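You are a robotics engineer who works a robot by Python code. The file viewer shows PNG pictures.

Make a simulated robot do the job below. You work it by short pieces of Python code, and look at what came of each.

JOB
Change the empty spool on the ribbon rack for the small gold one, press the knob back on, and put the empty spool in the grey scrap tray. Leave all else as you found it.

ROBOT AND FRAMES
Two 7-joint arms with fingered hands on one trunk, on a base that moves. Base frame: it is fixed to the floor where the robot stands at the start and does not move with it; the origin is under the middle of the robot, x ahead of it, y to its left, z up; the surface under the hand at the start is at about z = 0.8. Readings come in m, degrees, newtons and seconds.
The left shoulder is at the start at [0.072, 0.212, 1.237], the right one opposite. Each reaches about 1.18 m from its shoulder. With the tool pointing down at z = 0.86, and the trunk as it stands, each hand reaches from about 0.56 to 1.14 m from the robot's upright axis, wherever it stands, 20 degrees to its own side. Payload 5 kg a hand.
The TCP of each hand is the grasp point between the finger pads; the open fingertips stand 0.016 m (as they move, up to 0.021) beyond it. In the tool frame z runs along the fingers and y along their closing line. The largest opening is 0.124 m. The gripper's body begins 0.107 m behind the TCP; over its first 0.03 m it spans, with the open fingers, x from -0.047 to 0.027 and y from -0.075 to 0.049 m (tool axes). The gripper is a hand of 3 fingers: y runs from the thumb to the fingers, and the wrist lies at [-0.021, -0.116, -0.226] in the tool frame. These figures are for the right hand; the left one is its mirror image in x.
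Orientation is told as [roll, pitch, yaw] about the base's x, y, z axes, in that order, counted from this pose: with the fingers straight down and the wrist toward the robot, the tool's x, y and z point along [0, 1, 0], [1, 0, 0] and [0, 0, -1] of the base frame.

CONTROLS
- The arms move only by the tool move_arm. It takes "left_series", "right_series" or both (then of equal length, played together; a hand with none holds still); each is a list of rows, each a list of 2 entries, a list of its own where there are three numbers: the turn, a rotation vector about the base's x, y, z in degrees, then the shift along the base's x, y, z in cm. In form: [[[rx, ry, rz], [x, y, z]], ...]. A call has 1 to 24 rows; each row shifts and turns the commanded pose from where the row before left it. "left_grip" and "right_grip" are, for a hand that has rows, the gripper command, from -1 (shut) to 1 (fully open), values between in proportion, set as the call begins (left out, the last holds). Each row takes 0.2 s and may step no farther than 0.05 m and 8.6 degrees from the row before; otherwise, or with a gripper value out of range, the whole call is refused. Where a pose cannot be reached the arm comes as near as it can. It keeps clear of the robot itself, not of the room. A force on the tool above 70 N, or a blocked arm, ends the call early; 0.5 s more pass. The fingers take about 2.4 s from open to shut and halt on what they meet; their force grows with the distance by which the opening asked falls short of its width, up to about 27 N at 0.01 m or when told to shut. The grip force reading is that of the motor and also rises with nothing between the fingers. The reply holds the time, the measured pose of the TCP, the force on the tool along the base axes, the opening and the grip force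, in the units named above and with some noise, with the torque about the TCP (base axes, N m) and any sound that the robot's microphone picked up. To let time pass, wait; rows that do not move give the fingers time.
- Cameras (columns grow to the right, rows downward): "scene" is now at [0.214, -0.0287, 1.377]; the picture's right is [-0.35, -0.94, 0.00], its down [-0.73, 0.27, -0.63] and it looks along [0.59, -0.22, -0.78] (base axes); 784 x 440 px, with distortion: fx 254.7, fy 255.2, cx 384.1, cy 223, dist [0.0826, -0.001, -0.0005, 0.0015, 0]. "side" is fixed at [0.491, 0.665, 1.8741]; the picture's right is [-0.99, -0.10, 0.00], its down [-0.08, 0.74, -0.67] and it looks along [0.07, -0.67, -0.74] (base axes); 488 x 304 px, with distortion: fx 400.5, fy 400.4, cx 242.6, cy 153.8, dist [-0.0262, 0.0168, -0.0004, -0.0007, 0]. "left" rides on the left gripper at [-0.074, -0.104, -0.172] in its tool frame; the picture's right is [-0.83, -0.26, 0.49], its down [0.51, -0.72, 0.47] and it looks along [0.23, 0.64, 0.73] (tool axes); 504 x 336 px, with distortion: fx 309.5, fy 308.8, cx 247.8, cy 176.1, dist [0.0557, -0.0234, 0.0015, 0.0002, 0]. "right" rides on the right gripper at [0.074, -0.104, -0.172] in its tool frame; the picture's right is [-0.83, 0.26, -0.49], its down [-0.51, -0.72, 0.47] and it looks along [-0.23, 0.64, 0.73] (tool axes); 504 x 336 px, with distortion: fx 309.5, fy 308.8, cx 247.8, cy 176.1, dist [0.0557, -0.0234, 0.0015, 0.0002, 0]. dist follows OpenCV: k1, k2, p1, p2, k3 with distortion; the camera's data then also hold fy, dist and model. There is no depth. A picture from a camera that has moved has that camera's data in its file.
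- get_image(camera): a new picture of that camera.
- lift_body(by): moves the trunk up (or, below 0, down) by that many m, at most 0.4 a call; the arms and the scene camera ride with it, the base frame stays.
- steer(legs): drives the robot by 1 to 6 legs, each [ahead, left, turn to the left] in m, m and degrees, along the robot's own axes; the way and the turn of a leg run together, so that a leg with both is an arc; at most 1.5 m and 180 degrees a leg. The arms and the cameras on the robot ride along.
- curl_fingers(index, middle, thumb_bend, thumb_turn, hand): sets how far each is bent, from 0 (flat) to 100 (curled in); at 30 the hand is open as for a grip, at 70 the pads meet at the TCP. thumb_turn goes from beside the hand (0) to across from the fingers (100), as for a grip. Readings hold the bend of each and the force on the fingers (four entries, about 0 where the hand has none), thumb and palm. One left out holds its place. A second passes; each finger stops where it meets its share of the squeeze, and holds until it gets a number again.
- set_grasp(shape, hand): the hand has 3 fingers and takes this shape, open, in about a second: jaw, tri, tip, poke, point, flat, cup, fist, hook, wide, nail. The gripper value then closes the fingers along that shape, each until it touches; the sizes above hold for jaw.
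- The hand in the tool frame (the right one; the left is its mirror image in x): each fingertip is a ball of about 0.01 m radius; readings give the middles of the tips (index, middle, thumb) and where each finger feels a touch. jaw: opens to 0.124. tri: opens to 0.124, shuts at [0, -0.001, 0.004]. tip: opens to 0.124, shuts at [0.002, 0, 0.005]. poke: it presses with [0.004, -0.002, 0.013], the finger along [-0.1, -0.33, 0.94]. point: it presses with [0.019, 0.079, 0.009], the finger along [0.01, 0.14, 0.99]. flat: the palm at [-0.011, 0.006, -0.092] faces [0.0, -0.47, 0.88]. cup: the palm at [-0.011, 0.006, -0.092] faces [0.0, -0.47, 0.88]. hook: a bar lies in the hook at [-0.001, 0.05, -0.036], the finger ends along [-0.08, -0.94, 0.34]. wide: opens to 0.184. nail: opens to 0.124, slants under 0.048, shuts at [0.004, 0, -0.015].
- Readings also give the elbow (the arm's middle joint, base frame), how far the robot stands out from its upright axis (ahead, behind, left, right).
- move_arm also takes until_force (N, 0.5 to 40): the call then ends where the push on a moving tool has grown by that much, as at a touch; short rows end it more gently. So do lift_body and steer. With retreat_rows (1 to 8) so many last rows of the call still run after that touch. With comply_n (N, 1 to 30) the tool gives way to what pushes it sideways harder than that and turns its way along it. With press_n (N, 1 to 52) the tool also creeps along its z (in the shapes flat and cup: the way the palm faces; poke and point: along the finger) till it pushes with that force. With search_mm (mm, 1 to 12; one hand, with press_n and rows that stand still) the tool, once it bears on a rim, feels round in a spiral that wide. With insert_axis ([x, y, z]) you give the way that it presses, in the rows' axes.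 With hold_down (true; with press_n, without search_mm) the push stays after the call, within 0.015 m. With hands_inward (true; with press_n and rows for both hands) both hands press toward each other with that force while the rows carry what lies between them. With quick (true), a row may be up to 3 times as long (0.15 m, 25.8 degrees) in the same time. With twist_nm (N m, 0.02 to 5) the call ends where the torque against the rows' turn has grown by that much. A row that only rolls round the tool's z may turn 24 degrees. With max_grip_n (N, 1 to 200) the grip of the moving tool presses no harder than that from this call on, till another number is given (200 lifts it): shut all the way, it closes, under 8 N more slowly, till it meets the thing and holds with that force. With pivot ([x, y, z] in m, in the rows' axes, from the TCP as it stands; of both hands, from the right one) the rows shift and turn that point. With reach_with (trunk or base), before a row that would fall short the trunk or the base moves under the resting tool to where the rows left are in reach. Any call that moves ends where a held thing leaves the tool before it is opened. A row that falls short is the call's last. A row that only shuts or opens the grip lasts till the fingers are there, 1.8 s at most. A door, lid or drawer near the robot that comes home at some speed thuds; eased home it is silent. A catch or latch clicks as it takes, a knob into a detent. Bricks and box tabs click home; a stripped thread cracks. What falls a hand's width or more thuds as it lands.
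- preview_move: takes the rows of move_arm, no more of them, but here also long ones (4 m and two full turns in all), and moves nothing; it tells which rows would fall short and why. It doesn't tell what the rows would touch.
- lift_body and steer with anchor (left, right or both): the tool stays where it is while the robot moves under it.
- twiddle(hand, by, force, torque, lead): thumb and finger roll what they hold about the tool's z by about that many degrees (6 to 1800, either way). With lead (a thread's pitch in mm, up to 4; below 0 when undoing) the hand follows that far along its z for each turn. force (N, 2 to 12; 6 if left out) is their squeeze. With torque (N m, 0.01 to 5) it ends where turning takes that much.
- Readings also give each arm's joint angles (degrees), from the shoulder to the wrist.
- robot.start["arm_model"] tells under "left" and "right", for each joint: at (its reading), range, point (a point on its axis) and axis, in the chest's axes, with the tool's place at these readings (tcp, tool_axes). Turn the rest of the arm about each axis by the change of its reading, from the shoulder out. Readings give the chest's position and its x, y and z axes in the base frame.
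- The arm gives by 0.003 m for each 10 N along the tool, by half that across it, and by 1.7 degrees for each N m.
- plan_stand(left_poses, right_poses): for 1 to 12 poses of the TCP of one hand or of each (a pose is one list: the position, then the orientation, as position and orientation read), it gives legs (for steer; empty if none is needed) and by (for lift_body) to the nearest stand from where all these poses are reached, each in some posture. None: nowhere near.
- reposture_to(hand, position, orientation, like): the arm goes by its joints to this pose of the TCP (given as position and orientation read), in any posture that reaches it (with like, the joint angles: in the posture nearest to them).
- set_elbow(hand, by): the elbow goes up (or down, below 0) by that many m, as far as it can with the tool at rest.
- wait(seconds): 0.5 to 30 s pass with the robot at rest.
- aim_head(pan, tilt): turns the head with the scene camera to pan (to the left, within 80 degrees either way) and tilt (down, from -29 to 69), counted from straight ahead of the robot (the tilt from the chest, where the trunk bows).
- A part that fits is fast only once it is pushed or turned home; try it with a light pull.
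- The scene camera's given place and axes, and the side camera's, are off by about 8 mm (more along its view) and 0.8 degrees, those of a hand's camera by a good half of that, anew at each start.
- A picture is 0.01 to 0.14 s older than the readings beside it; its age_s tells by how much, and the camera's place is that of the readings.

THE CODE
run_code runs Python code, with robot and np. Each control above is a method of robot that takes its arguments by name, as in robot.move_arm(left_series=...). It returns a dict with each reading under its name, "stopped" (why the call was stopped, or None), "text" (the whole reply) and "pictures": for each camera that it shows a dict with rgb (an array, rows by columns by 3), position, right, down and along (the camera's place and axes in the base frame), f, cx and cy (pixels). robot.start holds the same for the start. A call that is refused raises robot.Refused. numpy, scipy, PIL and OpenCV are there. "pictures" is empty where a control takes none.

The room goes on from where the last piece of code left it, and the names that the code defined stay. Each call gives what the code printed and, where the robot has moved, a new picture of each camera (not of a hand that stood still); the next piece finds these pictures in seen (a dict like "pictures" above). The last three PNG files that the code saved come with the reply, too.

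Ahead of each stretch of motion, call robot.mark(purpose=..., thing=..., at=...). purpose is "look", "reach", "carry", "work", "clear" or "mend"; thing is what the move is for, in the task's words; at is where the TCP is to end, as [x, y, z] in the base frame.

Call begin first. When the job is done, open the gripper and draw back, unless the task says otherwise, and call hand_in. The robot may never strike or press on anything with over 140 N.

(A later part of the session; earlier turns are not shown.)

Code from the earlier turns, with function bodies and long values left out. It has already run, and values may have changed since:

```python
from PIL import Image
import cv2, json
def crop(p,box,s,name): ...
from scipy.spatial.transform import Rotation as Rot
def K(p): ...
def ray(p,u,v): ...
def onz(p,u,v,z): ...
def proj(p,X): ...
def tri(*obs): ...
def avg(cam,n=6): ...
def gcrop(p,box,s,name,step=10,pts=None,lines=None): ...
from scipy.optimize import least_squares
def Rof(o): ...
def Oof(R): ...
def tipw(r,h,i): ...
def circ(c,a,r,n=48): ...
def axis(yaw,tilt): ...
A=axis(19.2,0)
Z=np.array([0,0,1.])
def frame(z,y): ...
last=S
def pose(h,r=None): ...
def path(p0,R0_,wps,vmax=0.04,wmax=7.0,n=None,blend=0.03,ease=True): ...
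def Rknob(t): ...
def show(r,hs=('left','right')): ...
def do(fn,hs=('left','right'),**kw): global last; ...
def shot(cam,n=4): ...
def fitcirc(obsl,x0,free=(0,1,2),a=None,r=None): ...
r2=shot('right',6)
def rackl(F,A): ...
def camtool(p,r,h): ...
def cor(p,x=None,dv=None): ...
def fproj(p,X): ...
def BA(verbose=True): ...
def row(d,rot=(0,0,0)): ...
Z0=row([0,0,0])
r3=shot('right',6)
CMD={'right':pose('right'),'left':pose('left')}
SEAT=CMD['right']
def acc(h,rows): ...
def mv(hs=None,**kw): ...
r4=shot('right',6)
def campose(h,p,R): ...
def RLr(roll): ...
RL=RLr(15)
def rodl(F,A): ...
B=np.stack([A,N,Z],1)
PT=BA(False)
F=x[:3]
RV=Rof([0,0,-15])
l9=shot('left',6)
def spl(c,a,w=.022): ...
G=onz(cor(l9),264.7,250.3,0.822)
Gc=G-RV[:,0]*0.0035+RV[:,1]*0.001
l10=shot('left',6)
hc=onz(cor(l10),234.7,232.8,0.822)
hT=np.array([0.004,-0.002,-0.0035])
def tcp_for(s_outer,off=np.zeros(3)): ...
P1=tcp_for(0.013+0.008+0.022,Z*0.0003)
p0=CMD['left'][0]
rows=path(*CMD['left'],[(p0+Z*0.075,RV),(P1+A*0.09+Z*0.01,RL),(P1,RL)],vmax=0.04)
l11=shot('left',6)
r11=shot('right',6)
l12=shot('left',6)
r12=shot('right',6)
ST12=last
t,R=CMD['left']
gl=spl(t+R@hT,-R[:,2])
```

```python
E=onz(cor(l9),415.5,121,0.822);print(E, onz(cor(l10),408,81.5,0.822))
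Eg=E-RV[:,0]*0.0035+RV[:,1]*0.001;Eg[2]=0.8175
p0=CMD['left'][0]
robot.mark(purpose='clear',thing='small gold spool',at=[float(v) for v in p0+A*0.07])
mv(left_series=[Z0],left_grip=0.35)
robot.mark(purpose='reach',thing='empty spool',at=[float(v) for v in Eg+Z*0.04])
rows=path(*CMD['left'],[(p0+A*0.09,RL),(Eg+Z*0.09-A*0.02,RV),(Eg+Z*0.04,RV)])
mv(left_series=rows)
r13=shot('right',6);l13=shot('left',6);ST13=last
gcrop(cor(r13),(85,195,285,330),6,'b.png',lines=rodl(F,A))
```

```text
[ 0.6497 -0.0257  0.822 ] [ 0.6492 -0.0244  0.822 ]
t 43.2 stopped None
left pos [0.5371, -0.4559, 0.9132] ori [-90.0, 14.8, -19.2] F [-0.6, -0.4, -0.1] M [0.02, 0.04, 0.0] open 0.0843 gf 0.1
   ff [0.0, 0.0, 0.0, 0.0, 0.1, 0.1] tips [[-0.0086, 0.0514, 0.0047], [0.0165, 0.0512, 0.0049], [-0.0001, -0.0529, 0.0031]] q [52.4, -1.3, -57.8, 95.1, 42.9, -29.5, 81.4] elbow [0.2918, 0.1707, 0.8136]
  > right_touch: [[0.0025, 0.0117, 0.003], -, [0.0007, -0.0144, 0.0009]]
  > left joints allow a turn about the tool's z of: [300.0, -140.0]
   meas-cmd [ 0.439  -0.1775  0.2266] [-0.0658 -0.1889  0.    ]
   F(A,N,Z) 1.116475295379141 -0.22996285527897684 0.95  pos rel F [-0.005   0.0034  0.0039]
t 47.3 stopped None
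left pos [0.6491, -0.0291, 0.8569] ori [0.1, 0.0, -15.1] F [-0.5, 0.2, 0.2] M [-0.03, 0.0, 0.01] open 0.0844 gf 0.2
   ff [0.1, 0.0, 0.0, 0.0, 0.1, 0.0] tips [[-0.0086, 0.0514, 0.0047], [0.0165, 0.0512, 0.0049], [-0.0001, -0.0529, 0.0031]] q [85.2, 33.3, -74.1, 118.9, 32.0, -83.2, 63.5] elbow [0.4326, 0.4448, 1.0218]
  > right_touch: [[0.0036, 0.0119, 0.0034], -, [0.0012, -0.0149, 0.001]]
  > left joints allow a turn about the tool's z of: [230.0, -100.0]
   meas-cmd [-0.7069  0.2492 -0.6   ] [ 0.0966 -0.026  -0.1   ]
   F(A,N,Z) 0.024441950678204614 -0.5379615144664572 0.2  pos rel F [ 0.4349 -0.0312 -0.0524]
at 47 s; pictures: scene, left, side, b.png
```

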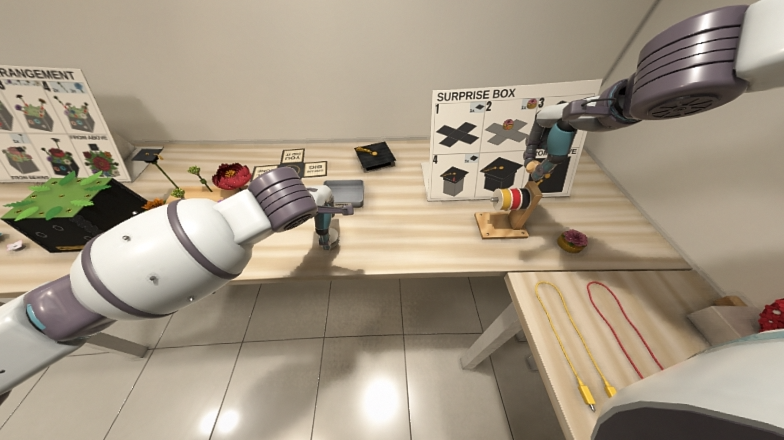

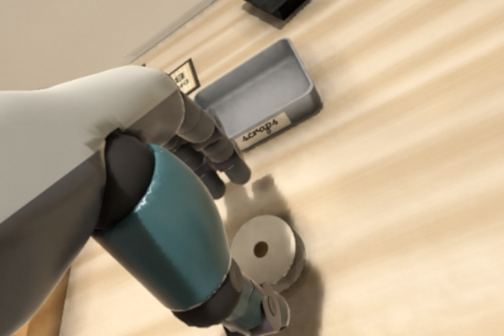

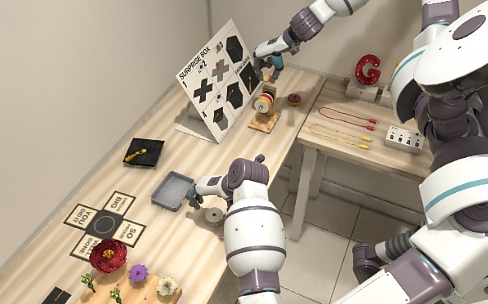

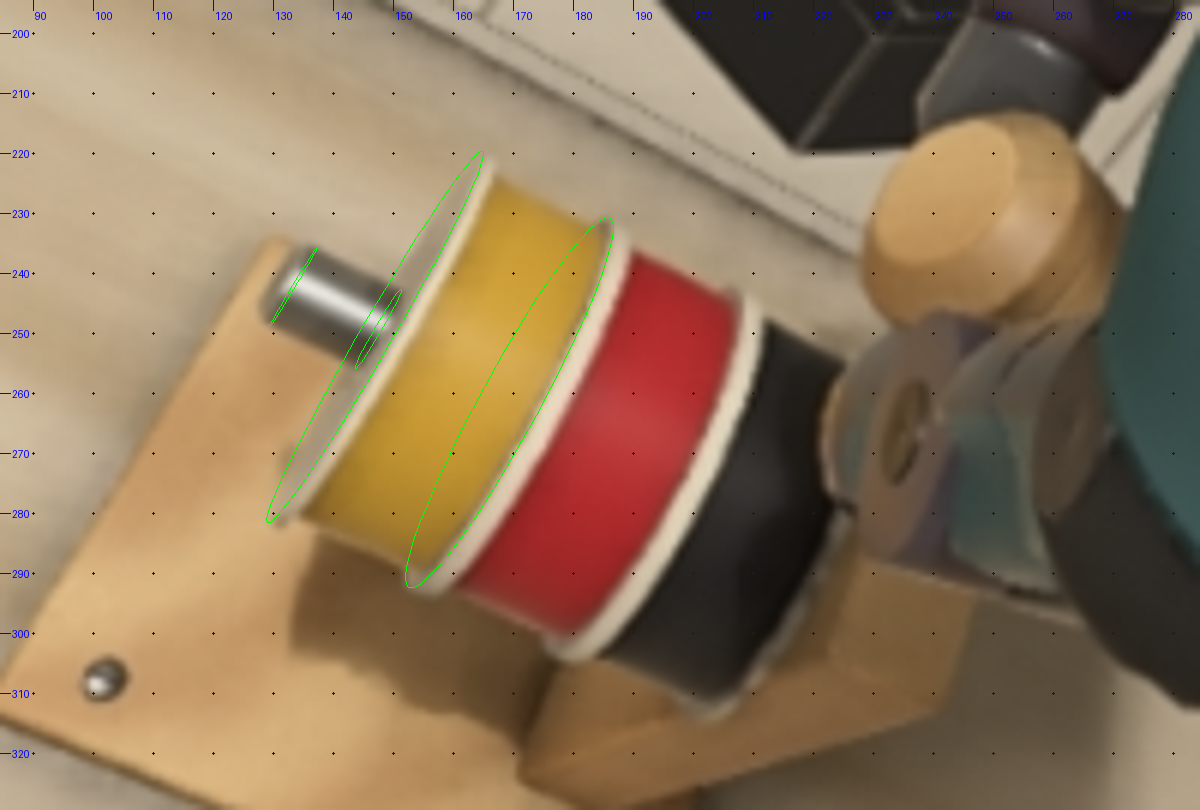

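```python
def knobl(c,a): return [circ(c+a*s,a,r) for s,r in [(0.0,.014),(0.0195,.014),(0.0235,.0095)]]
ims=[]
for p in (r3,r4,r13):
    gcrop(p,(218,203,282,262),8,'t.png',5);ims.append(Image.open('t.png').copy())
W=Image.new('RGB',(sum(i.width for i in ims),ims[0].height));x=0
for i in ims: W.paste(i,(x,0));x+=i.width
W.save('a.png')
K0=F+A*0.002
t3,R3=SEAT;kT=R3.T@(K0-t3);aT=R3.T@A;print(kT,aT)
t,R=pose('right',ST12)
gcrop(cor(l12),(355,180,445,275),11,'b.png',5,lines=knobl(t+R@kT,R@aT))
gcrop(cor(r12),(218,203,282,262),14,'c.png',5,lines=knobl(t+R@kT,R@aT))
```

```text
[-0.0112 -0.0028  0.0071] [ 0.9063 -0.0052 -0.4226]
at 47 s; pictures: a.png, b.png, c.png
```

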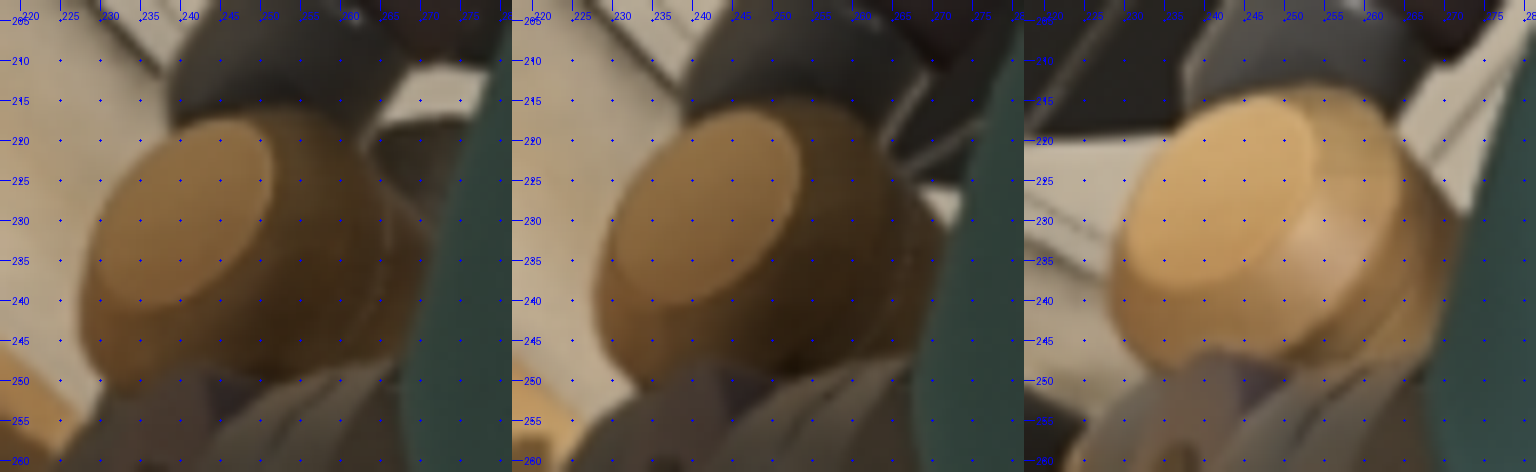

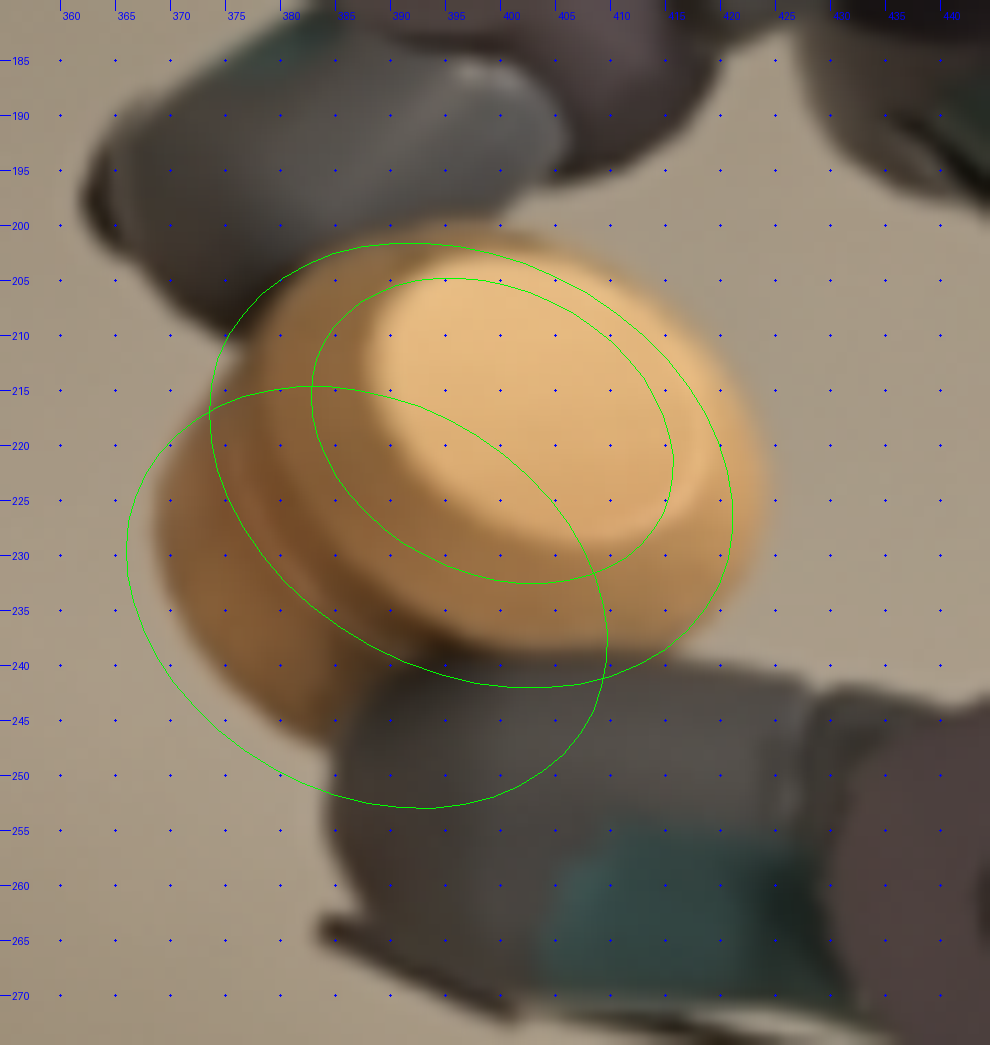

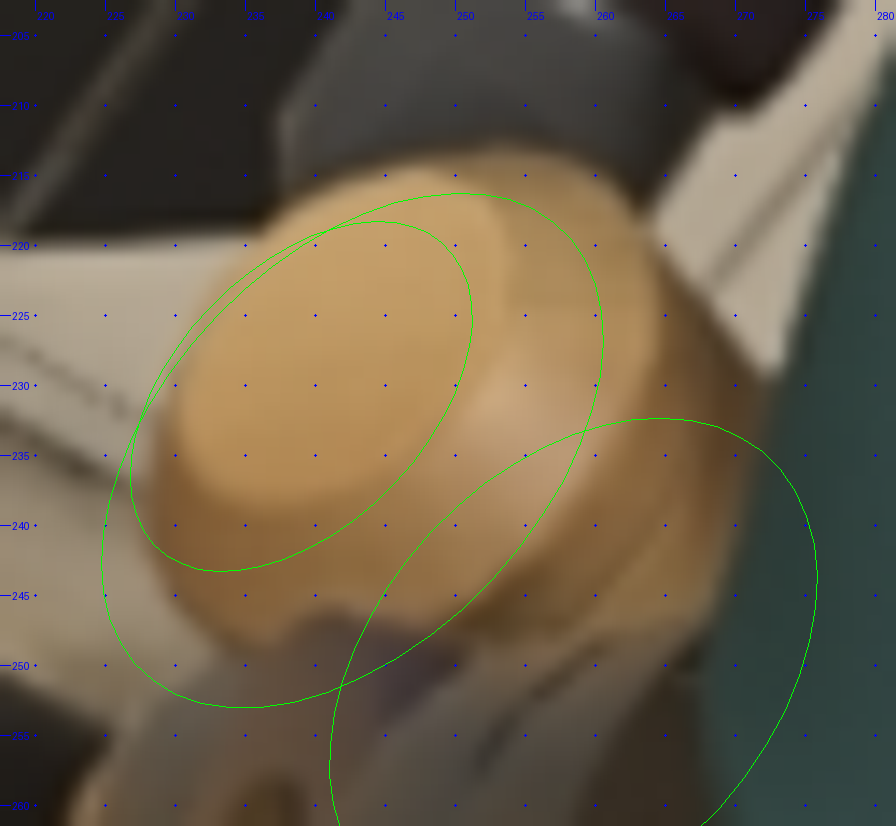

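```python
from scipy.ndimage import map_coordinates, gaussian_filter
def edgepts(p,C,rng=2.5,keep=None):
    im=[gaussian_filter(p['rgb'][...,k].astype(float),0.5) for k in range(3)]
    out=[];c0=C.mean(0)
    for i in range(len(C)-1):
        t=C[i+1]-C[i-1 if i else -2];n=np.array([t[1],-t[0]]);n/=np.linalg.norm(n)
        ss=np.arange(-rng,rng+.01,.1);Q=C[i]+ss[:,None]*n
        v=np.stack([map_coordinates(m,[Q[:,1],Q[:,0]],order=3) for m in im],1);g=np.linalg.norm(np.gradient(v,axis=0),axis=1)
        j=g.argmax()
        if 0<j<len(ss)-1 and g[j]>0.5: out.append(Q[j])
    return np.array(out)
def ell(c,ax,ang):
    t=np.linspace(0,2*np.pi,61);a=np.radians(ang);P=np.stack([ax[0]/2*np.cos(t),ax[1]/2*np.sin(t)],1)
    return P@np.array([[np.cos(a),np.sin(a)],[-np.sin(a),np.cos(a)]])+c
EP={}
for nm,p,init in [('r3',r3,((240.5,229.1),(18.5,27.5),42)),('r4',r4,((241.8,228),(19,27.5),42)),('r12',r12,((242,226.4),(19.5,27.5),42)),('r13',r13,((242,226.4),(19.5,27.5),42)),('l12',l12,((403.5,215.8),(24,33),122))]:
    e=init
    for it in range(2):
        pts=edgepts(p,ell(*e),1.5);e=cv2.fitEllipse(pts.astype(np.float32))
    EP[nm]=pts;print(nm,len(pts),np.round(e[0],2),np.round(e[1],2),round(e[2],1),'tilt',np.degrees(np.arccos(e[1][0]/e[1][1])).round(1))
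def fitface(views,c0,a0,r0=.009):
    e1=np.cross(a0,[0,1,0]);e1/=np.linalg.norm(e1);e2=np.cross(a0,e1)
    def res(x):
        a=a0+e1*x[3]+e2*x[4];a/=np.linalg.norm(a);out=[]
        for q,t,R,pts in views:
            C=fproj(q,circ(t+R@x[:3],R@a,x[5],400));out+=list(np.min(np.linalg.norm(C[None]-pts[:,None],axis=2),1))
        out+=list((x[:3]-c0)/.002)+[(x[5]-r0)/.0003]
        return np.array(out)
    s=least_squares(res,np.array(list(c0)+[0,0,r0]),x_scale=[.001]*3+[.05,.05,.001],loss='soft_l1',f_scale=.3,diff_step=None)
    a=a0+e1*s.x[3]+e2*s.x[4];return s.x[:3],a/np.linalg.norm(a),s.x[5],np.sqrt(np.mean(s.fun**2))
I3=np.eye(3);O3=np.zeros(3);rT=campose('right',O3,I3)
cE=kT+aT*0.0235
for nm in ['r3','r4','r12','r13']:
    c,a,r,e=fitface([(rT,O3,I3,EP[nm])],cE,aT);print(nm,c*1000,a,r,e,'tilt',np.degrees(np.arctan2(-a[2],a[0])).round(1),'side',np.degrees(np.arcsin(a[1])).round(1))
t,R=pose('right',ST12)
c,a,r,e=fitface([(cor(l12),t,R,EP['l12'])],cE,aT);print('l12',c*1000,a,r,e,'tilt',np.degrees(np.arctan2(-a[2],a[0])).round(1),'side',np.degrees(np.arcsin(a[1])).round(1))
```

```text
r3 58 [240.31 229.21] [17.51 28.05] 43.4 tilt 51.4
r4 57 [241.65 228.43] [18.86 28.09] 44.7 tilt 47.8
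r12 57 [242.03 226.58] [19.12 28.2 ] 46.8 tilt 47.3
r13 55 [241.97 226.55] [18.94 28.47] 47.7 tilt 48.3
l12 57 [403.9  215.73] [24.24 33.04] 116.9 tilt 42.8
r3 [ 9.9687 -1.1675 -3.4241] [ 0.9037 -0.0184 -0.4279] 0.009009726976774211 0.3226936258566582 tilt 25.3 side -1.1
r4 [ 9.5164 -0.5786 -4.1242] [ 0.8758 -0.044  -0.4807] 0.009012647591994454 0.39930123650193067 tilt 28.8 side -2.5
r12 [ 9.9618  0.3348 -4.8116] [ 0.8733 -0.037  -0.4857] 0.009074930155501827 0.3925297592798932 tilt 29.1 side -2.1
r13 [10.0623  0.2353 -4.9672] [ 0.8749 -0.0181 -0.4839] 0.009129269930154395 0.3888172263270285 tilt 28.9 side -1.0
l12 [10.4325 -1.9079 -5.8154] [ 0.8961 -0.0072 -0.4438] 0.009020259041733628 0.2735297986261245 tilt 26.3 side -0.4
at 47 s; pictures: none, as the robot has not moved
```

```python
m3=np.array([-11.27,-0.75,6.64])/1000;mn=np.array([-10.68,0.75,6.24])/1000
Rn=Rot.from_rotvec(np.cross(A,-Z)*3,degrees=True).as_matrix()@SEAT[1]
print(Oof(Rn),Rn@np.array([0.882,-0.005,-0.471])@B)
SEAT2=SEAT[0]+SEAT[1]@m3-Rn@mn;print((SEAT2-SEAT[0])@B)
PRE=SEAT2+A*0.019
robot.mark(purpose='carry',thing='knob',at=[float(v) for v in PRE])
rows=path(*CMD['right'],[(PRE+A*0.018+Z*0.075,Rknob(18)),(PRE+A*0.010+Z*0.005,Rn),(PRE,Rn)],vmax=0.025,blend=0.015)
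print(len(rows),robot.preview_move(right_series=rows)['text'])
mv(right_series=rows)
r14=shot('right',6);s14=shot('scene',6);ST14=last
gcrop(cor(r14),(120,170,360,336),5,'a.png',lines=rodl(F,A),pts=[PT['screwA'],PT['screwC']])
gcrop(cor(s14),(460,172,545,237),12,'b.png')
```

```text
[-28.      -0.4152 -19.4787] [ 0.9999 -0.0001  0.0018]
[-0.0007 -0.0015 -0.0008]
9 every row is in reach
right fingertips at the last pose, as now bent (base frame): [[0.566, -0.423, 0.907], [0.553, -0.396, 0.982], [0.527, -0.411, 0.91]]
t 49.5 stopped None
right pos [0.549, -0.4175, 0.9154] ori [-27.6, 0.1, -19.1] F [0.2, 0.6, 0.7] M [0.01, 0.02, 0.01] open 0.0205 gf 27.1
   ff [23.7, 0.0, 0.0, 0.0, 23.8, 0.0] tips [[0.0083, 0.0161, 0.0052], [-0.0129, -0.003, -0.0712], [-0.0004, -0.0206, 0.0026]] q [-16.6, 131.2, 13.4, 134.8, 45.7, -73.7, 99.8] elbow [0.3226, -0.5676, 1.4447]
  > right_touch: [[0.0062, 0.0121, 0.0032], -, [0.0021, -0.0148, 0.0012]]
  > right joints allow a turn about the tool's z of: [80.0, -60.0]
   meas-cmd [1.1856 1.3796 5.07  ] [0.5478 0.3541 0.3798]
   F(A,N,Z) 0.6323991514902053 -0.008444713995653694 0.7  pos rel F [0.0352 0.002  0.0061]
at 49 s; pictures: scene, right, side, a.png, b.png
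```

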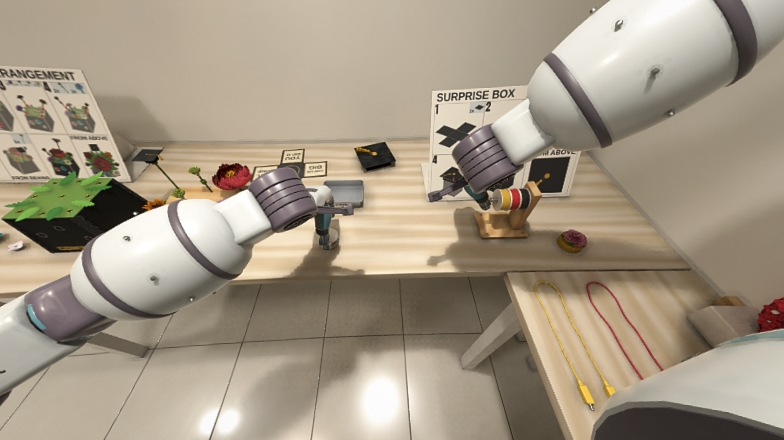

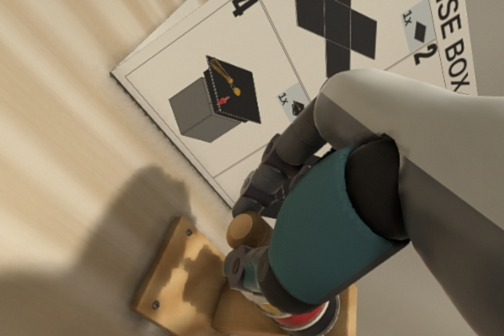

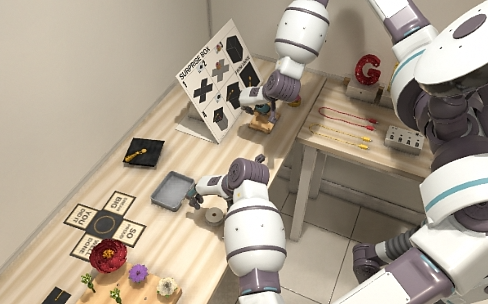

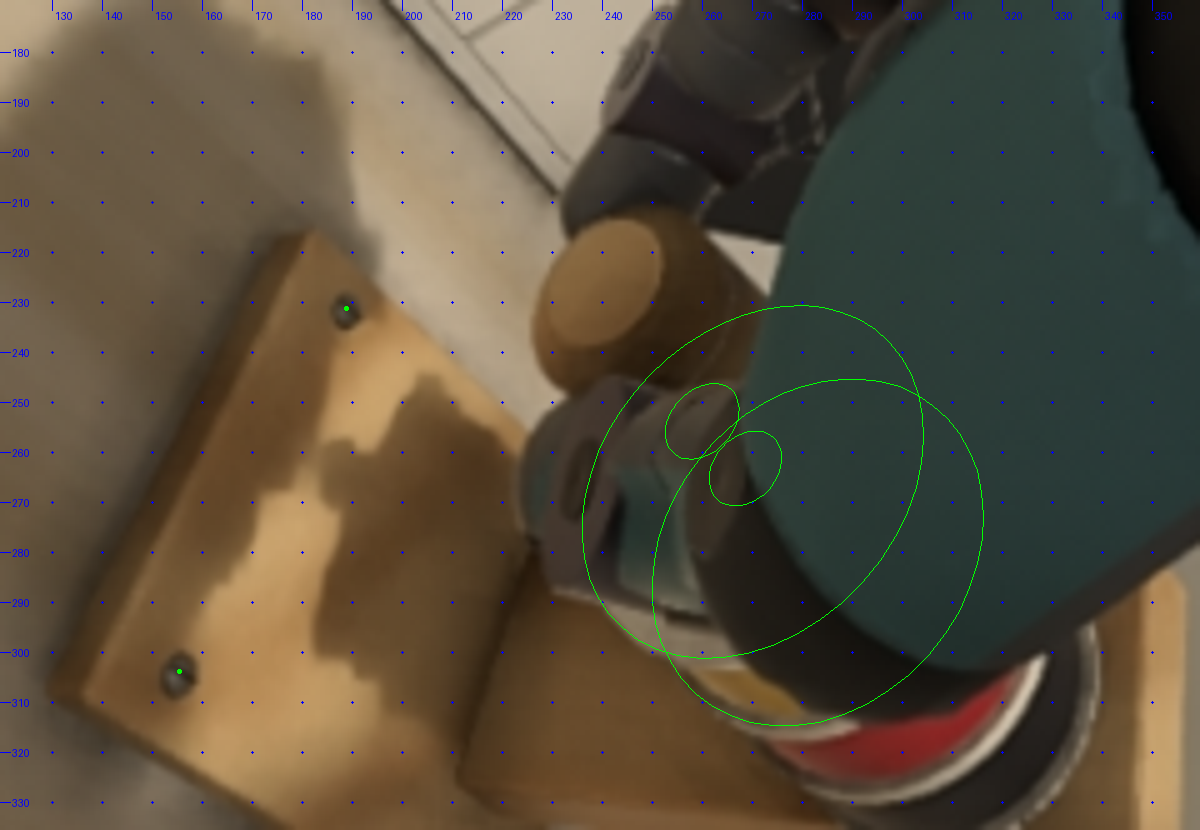

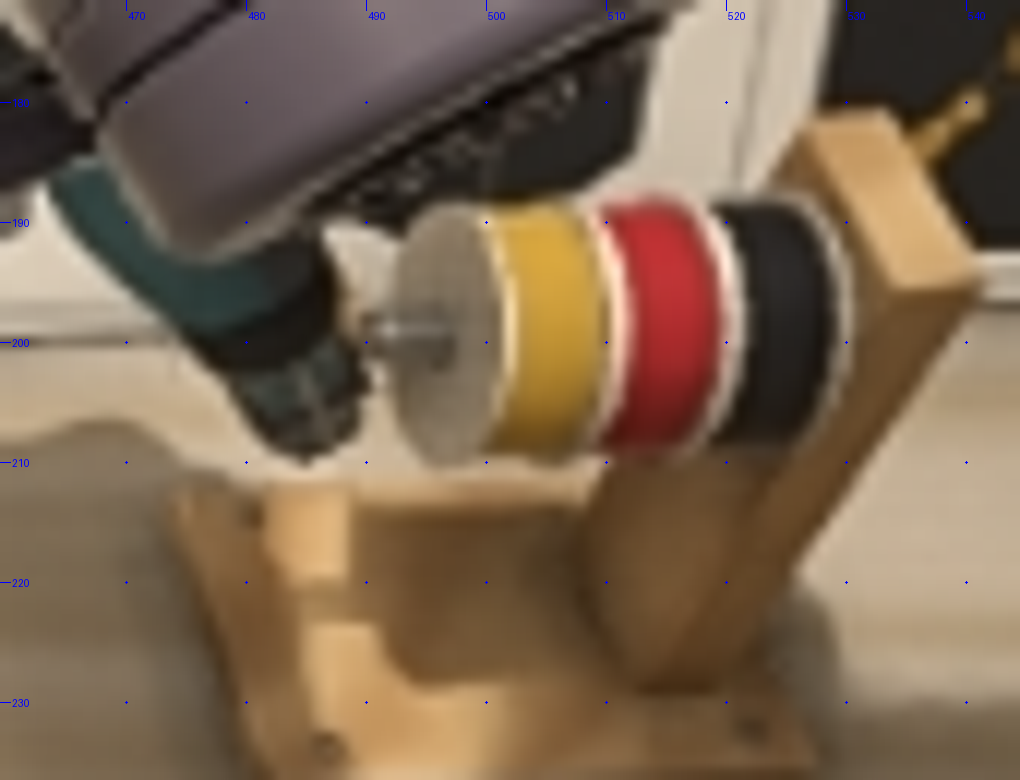

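```python
print(last['text'])
r15=shot('right',8);print(r15['position']-r14['position'],r14['position'],campose('right',*pose('right'))['position']-cor(r14)['position'],campose('right',*CMD['right'])['position']-cor(r14)['position'])
e=((240.6,226),(19,28),40)
for it in range(3):
    pts=edgepts(r15,ell(*e),1.5);e=cv2.fitEllipse(pts.astype(np.float32))
print(e)
c,a,r,er=fitface([(rT,O3,I3,pts)],cE,aT);print(c*1000,a,r,er,'tilt',np.degrees(np.arctan2(-a[2],a[0])).round(1),'side',np.degrees(np.arcsin(a[1])).round(1))
ims=[]
for p in (r3,r13,r15):
    gcrop(p,(215,150,300,295),6,'t.png',10);ims.append(Image.open('t.png').copy())
W=Image.new('RGB',(sum(i.width for i in ims),ims[0].height));x=0
for i in ims: W.paste(i,(x,0));x+=i.width
W.save('a.png')
gcrop(cor(r15),(100,30,330,320),4,'b.png',pts=[PT[k] for k in ['signBL','btn4','hat5','hat4a','hat4b','hat5b','screwA','screwC','x4','grid1']])
```

```text
time: 49.5
left_position: [0.6487, -0.0295, 0.8572]
left_orientation: [0.1, 0.0, -15.1]
left_wrist_force: [0.7, 0.7, 0.6]
left_moment: [-0.02, -0.01, 0.0]
left_opening: 0.0844
left_grasp_force: 0.1
left_shape: jaw
left_bend: [43.0, 43.0, 43.0, 99.0]
left_finger forces: [0.1, 0.0, 0.1, 0.0, 0.0, 0.1]
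left_fingertips: [[-0.0086, 0.0514, 0.0047], [0.0165, 0.0512, 0.0049], [-0.0001, -0.0529, 0.0031]]
left_joint angles: [85.0, 33.3, -74.2, 118.8, 32.0, -83.1, 63.5]
left_elbow: [0.4324, 0.446, 1.023]
right_position: [0.549, -0.4175, 0.9154]
right_orientation: [-27.6, 0.1, -19.1]
right_wrist_force: [0.2, 0.6, 0.7]
right_moment: [0.01, 0.02, 0.01]
right_opening: 0.0205
right_grasp_force: 27.1
right_shape: tip
right_bend: [65.0, 100.0, 62.0, 100.0]
right_finger forces: [23.7, 0.0, 0.0, 0.0, 23.8, 0.0]
right_fingertips: [[0.0083, 0.0161, 0.0052], [-0.0129, -0.003, -0.0712], [-0.0004, -0.0206, 0.0026]]
right_touch: [[0.0062, 0.0121, 0.0032], -, [0.0021, -0.0148, 0.0012]]
right_joint angles: [-16.6, 131.2, 13.4, 134.8, 45.7, -73.7, 99.8]
right_elbow: [0.3226, -0.5676, 1.4447]
right joints allow a turn about the tool's z of: [80.0, -60.0]
trunk travel left (down, up): [-0.432, 0.132]
robot x, y, heading: [-0.0008, -0.0023, -0.4]
stands out: [0.742, 0.26, 0.529, 0.662]
chest position: [0.0538, -0.0002, 1.2459]
chest axes: [[0.8889, 0.0001, -0.4582], [0.0, 1.0, 0.0003], [0.4582, -0.0003, 0.8889]]
head pan, tilt: [-20.2, 50.9]
[0. 0. 0.] [ 0.499  -0.2476  1.0329] [0.0012 0.0011 0.0018] [ 0.0004  0.0012 -0.0051]
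((239.9619140625, 225.93934631347656), (20.85369873046875, 28.082326889038086), 40.01110076904297)
[10.8303  0.9999 -3.2087] [ 0.8398 -0.1601 -0.5187] 0.009068318166409184 0.37178309336876886 tilt 31.7 side -9.2
at 49 s; pictures: t.png, a.png, b.png
```

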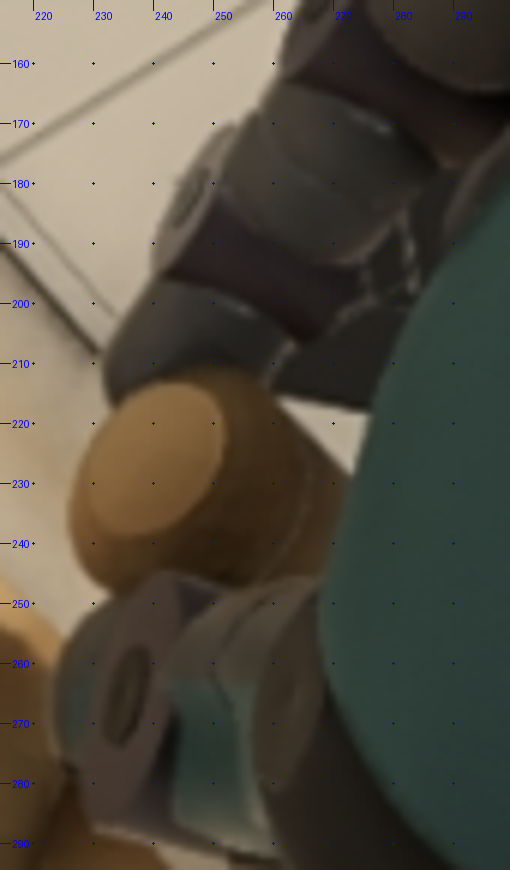

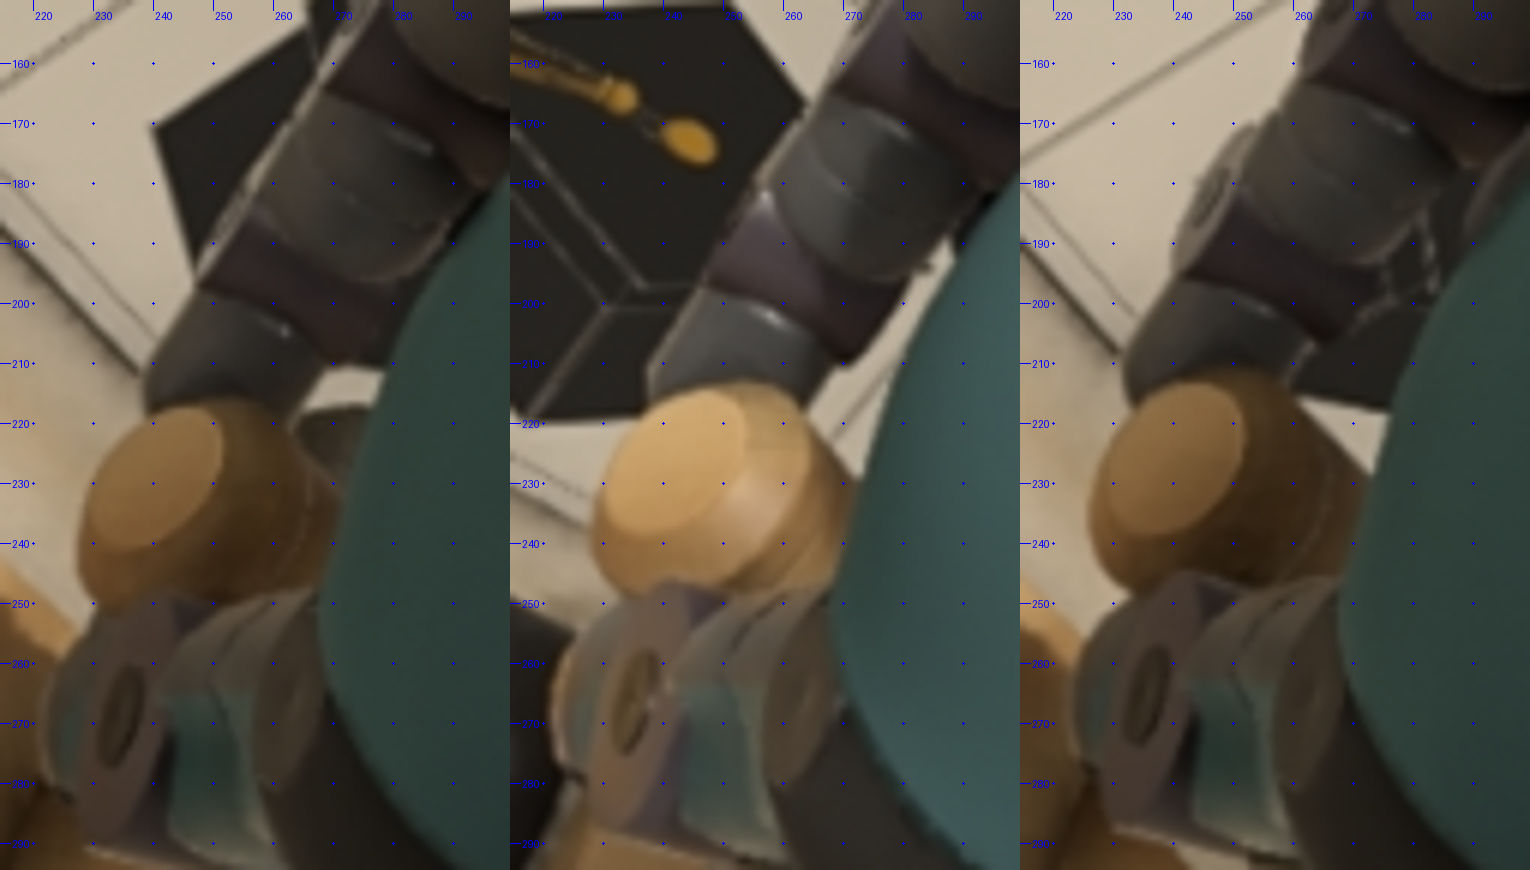

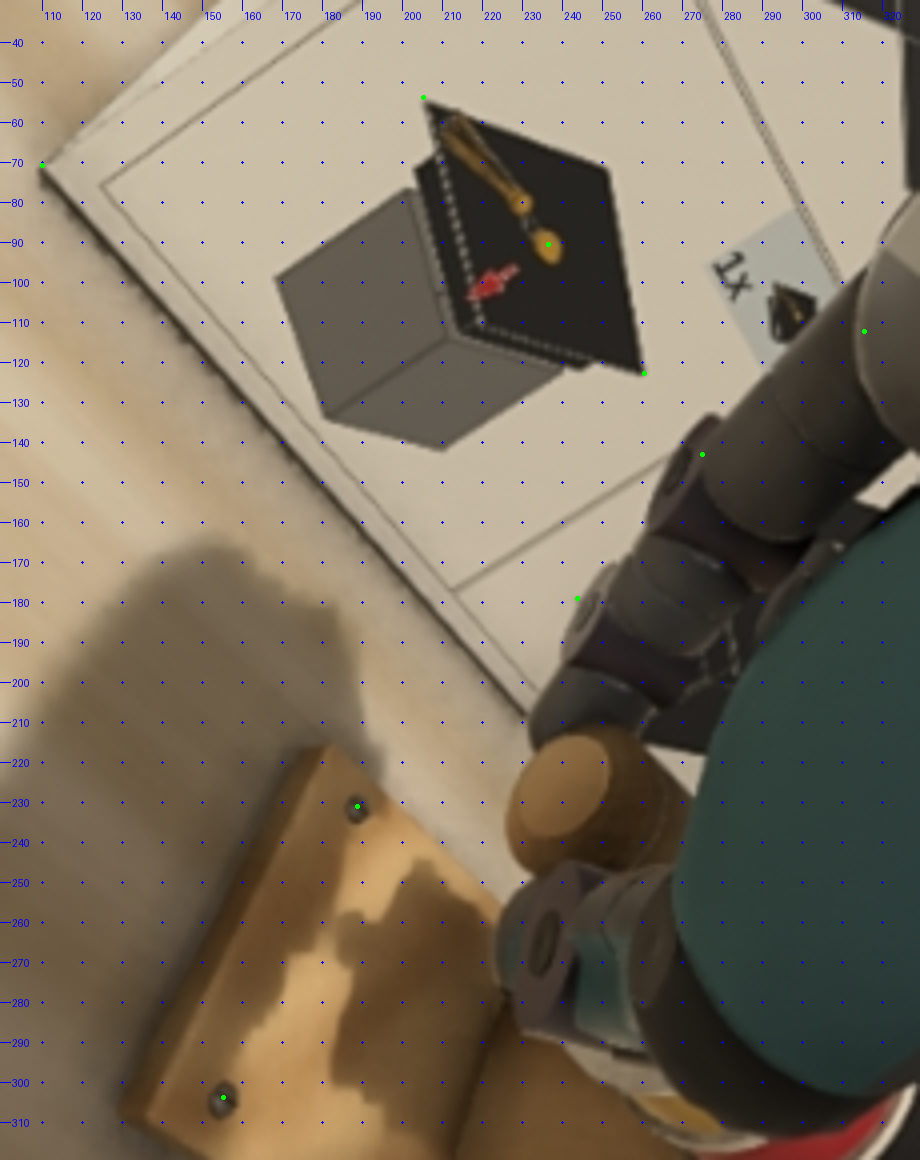

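```python
def enh(p,g=2.2):
    q=dict(p);q['rgb']=np.clip((p['rgb'].astype(float)/255)**0.8*g*255-30,0,255).astype(np.uint8);return q
r16=shot('right',16)
gcrop(enh(r16),(218,203,282,262),16,'a.png',5)
gcrop(enh(r3),(218,203,282,262),16,'b.png',5)
gcrop(enh(r2),(218,203,282,272),15,'c.png',5)
```

```text
at 49 s; pictures: a.png, b.png, c.png
```

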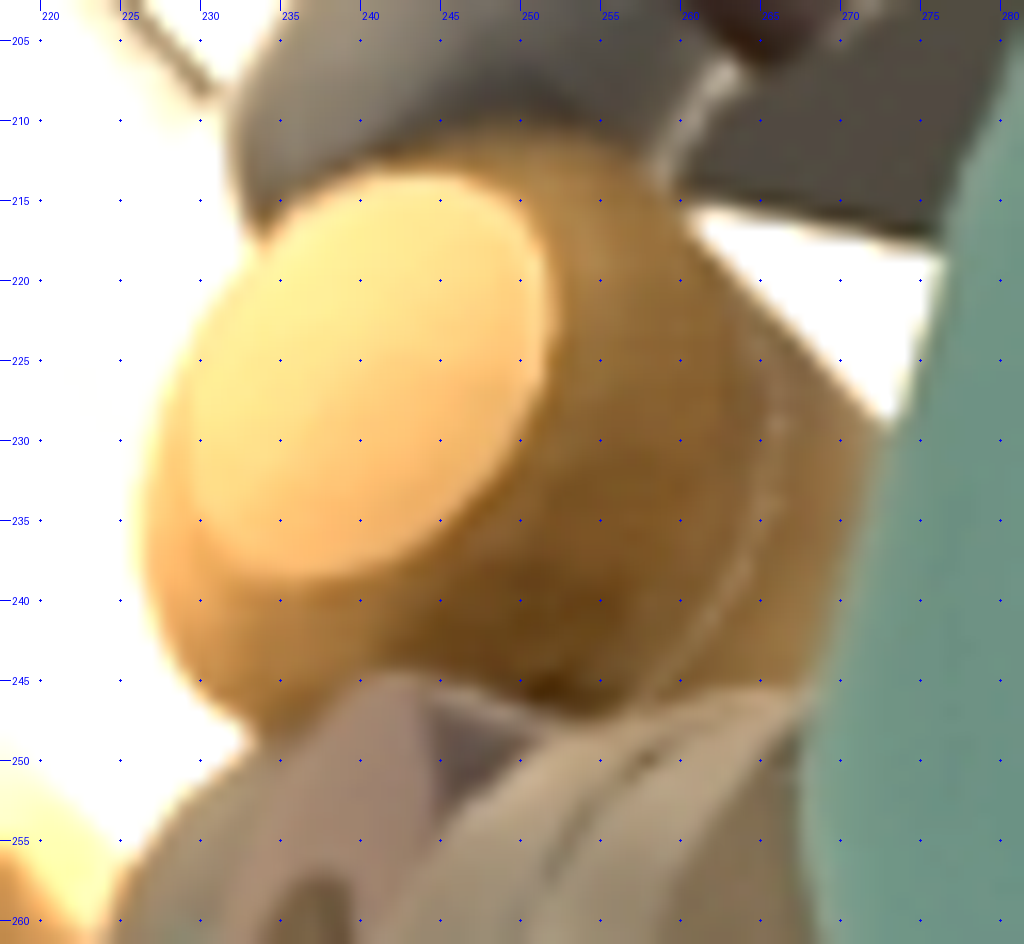

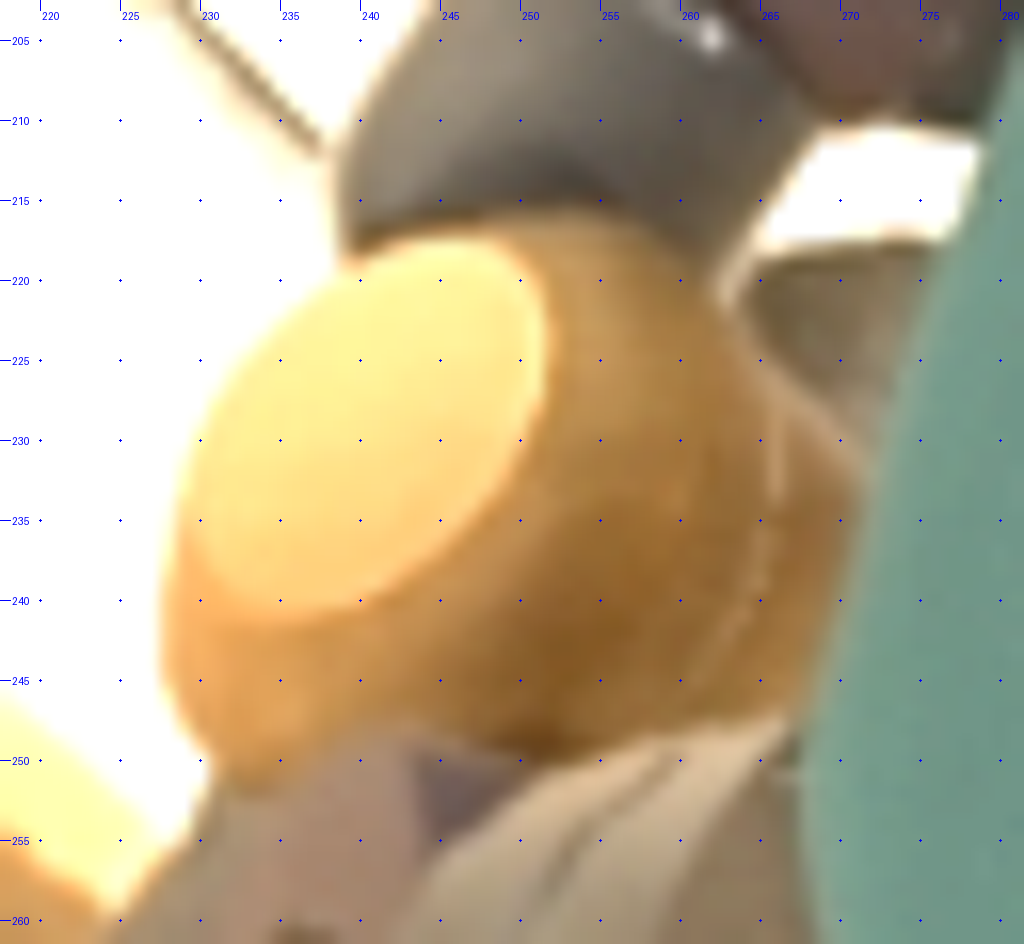

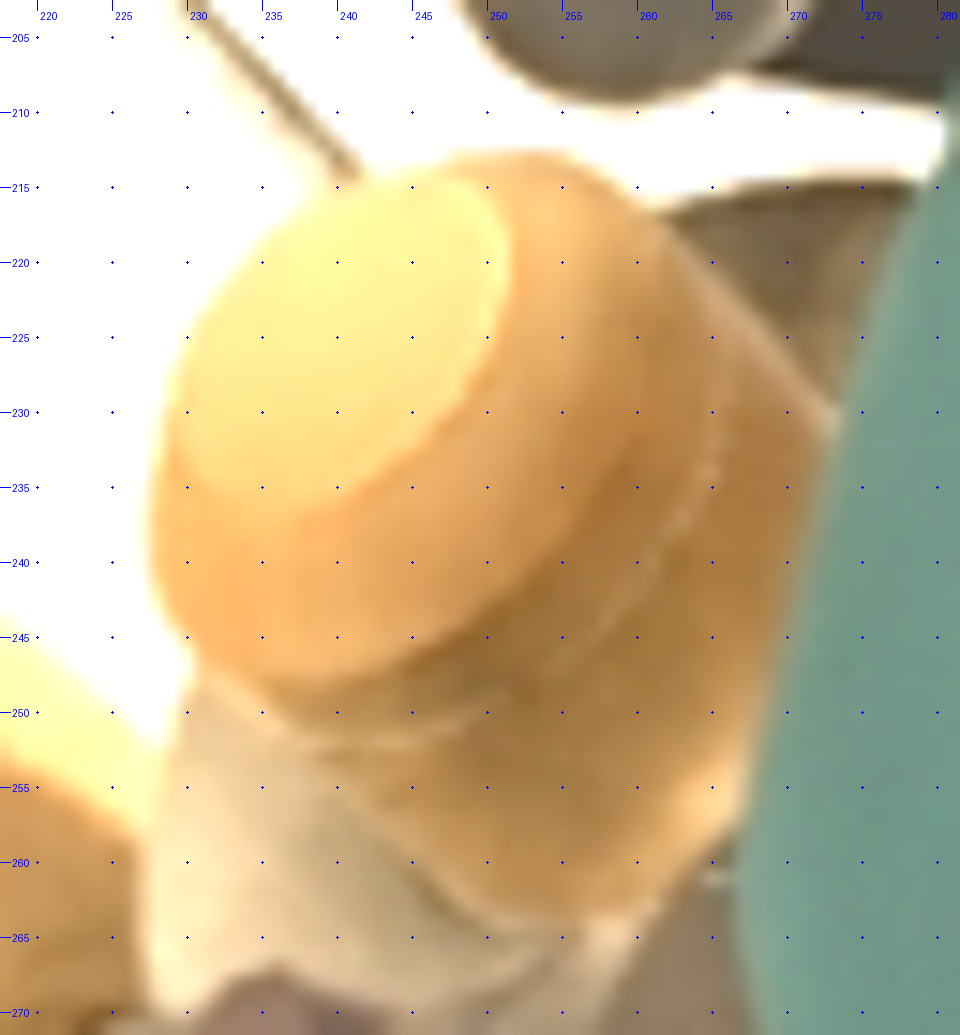

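```python
def facepts(p,init):
    e=init
    for it in range(3):
        pts=edgepts(p,ell(*e),1.5);e=cv2.fitEllipse(pts.astype(np.float32))
    return pts[::2]
KD={'r2':dict(face=facepts(r2,((240.2,225.2),(17.5,28),43)),ring=[(266,228),(265,234),(262,239.5),(258,244),(252,248.5),(246,251.5),(240,252)],line=[(262.5,218),(267,223.3),(273,230),(238,253.7),(244,259)],sh=[(227.3,238),(229,245),(253,212.5),(258,214.3)]),
'r3':dict(face=facepts(r3,((240.3,229.2),(17.5,28),43)),ring=[(266,229),(266,233),(265,238.5),(263.5,241.5),(261,245)],line=[(264.5,224.3),(271.5,231.8)],sh=[(227.5,242),(228.5,247.5),(252,215.5),(258,217.3)]),
'r16':dict(face=facepts(r16,((240,226),(20.8,28),40)),ring=[(265.8,226),(266,229),(265.3,234),(264,238),(261.7,241.8),(258.5,245.5)],line=[(261,217.2),(266.5,222.9),(272.5,229.3)],sh=[(226,235),(227,241),(230,246),(251,210.5),(256,212)])}
def aof(t,s): t,s=np.radians([t,s]);return np.array([np.cos(t)*np.cos(s),np.sin(s),-np.sin(t)*np.cos(s)])
def sd_(C,pts):
    return [cv2.pointPolygonTest(C.astype(np.float32).reshape(-1,1,2),(float(u),float(v)),True) for u,v in pts]
def kres(D,c,a,pr):
    re,Lr,rc_,Ls,rs=pr;o=[]
    o+=list(np.array(sd_(fproj(rT,circ(c,a,re,120)),D['face']))/.45)
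    o+=list(np.array(sd_(fproj(rT,circ(c-a*Lr,a,rc_,120)),D['ring']))/.3)
    o+=list(np.array(sd_(fproj(rT,circ(c-a*Ls,a,rs,120)),D['sh']))/.4)
    H=cv2.convexHull(np.concatenate([fproj(rT,circ(c-a*s,a,rc_,120)) for s in(0.005,0.03)]).astype(np.float32))[:,0]
    o+=list(np.array(sd_(H,D['line']))/.3)
    return o
def res(x):
    pr=x[:5]/1000;o=[(x[2]-14)/.2]
    for i,k in enumerate(KD):
        c=x[5+5*i:8+5*i]/1000;a=aof(*x[8+5*i:10+5*i]);o+=kres(KD[k],c,a,pr)
        if k!='r16': o+=[(x[8+5*i]-25)/.4,(x[9+5*i]+.3)/.4]
    c3=x[10:13]-aof(*x[13:15])*10.5;c16=x[15:18]-aof(*x[18:20])*8
    o+=[(c3[1]+2.45)/1,((c16[1]-c3[1])-1.3)/.5]
    return np.array(o)
s=least_squares(res,np.array([9,10,14,4,13.8, 10,1,-3,25,0, 10,-1.2,-3.4,25,0, 10.8,1,-3.2,31,-8.]),diff_step=1e-3,loss='soft_l1')
x=s.x;print(x[:5],np.sqrt(np.mean(s.fun**2)));KP=x[:5]/1000
cov=np.linalg.inv(s.jac.T@s.jac);print('sd',np.sqrt(np.diag(cov))[15:])
for i,k in enumerate(KD):
    c=x[5+5*i:8+5*i];a=aof(*x[8+5*i:10+5*i]);print(k,c,x[8+5*i:10+5*i],'mouth',c-a*23.5,'mid',c-a*10)
c3,a3,c16,a16=x[10:13]/1000,aof(*x[13:15]),x[15:18]/1000,aof(*x[18:20])
q=dict(rT);q['rgb']=enh(r16)['rgb']
gcrop(q,(218,203,292,272),14,'a.png',5,lines=[circ(c16,a16,KP[0]),circ(c16-a16*KP[1],a16,KP[2]),circ(c16-a16*KP[3],a16,KP[4]),circ(c16-a16*.0235,a16,KP[2])])
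```

```text
[ 8.9682 10.1224 13.7718  5.4555 13.8755] 0.7593724001749441
sd [0.3893 0.6304 0.9789 0.7804 0.761 ]
r2 [11.8278 -0.0094 -5.6205] [25.1649 -0.052 ] mouth [-9.4417  0.0119  4.3723] mid [ 2.777  -0.0003 -1.3683]
r3 [10.2257 -1.5801 -4.0532] [25.2488 -0.5635] mouth [-11.0282  -1.3489   5.9702] mid [ 1.1815 -1.4817  0.2121]
r16 [11.9666 -1.02   -6.4436] [31.8219 -7.9722] mouth [-7.8082  2.2393  5.8277] mid [ 3.5518  0.367  -1.2218]
at 49 s; pictures: a.png
```

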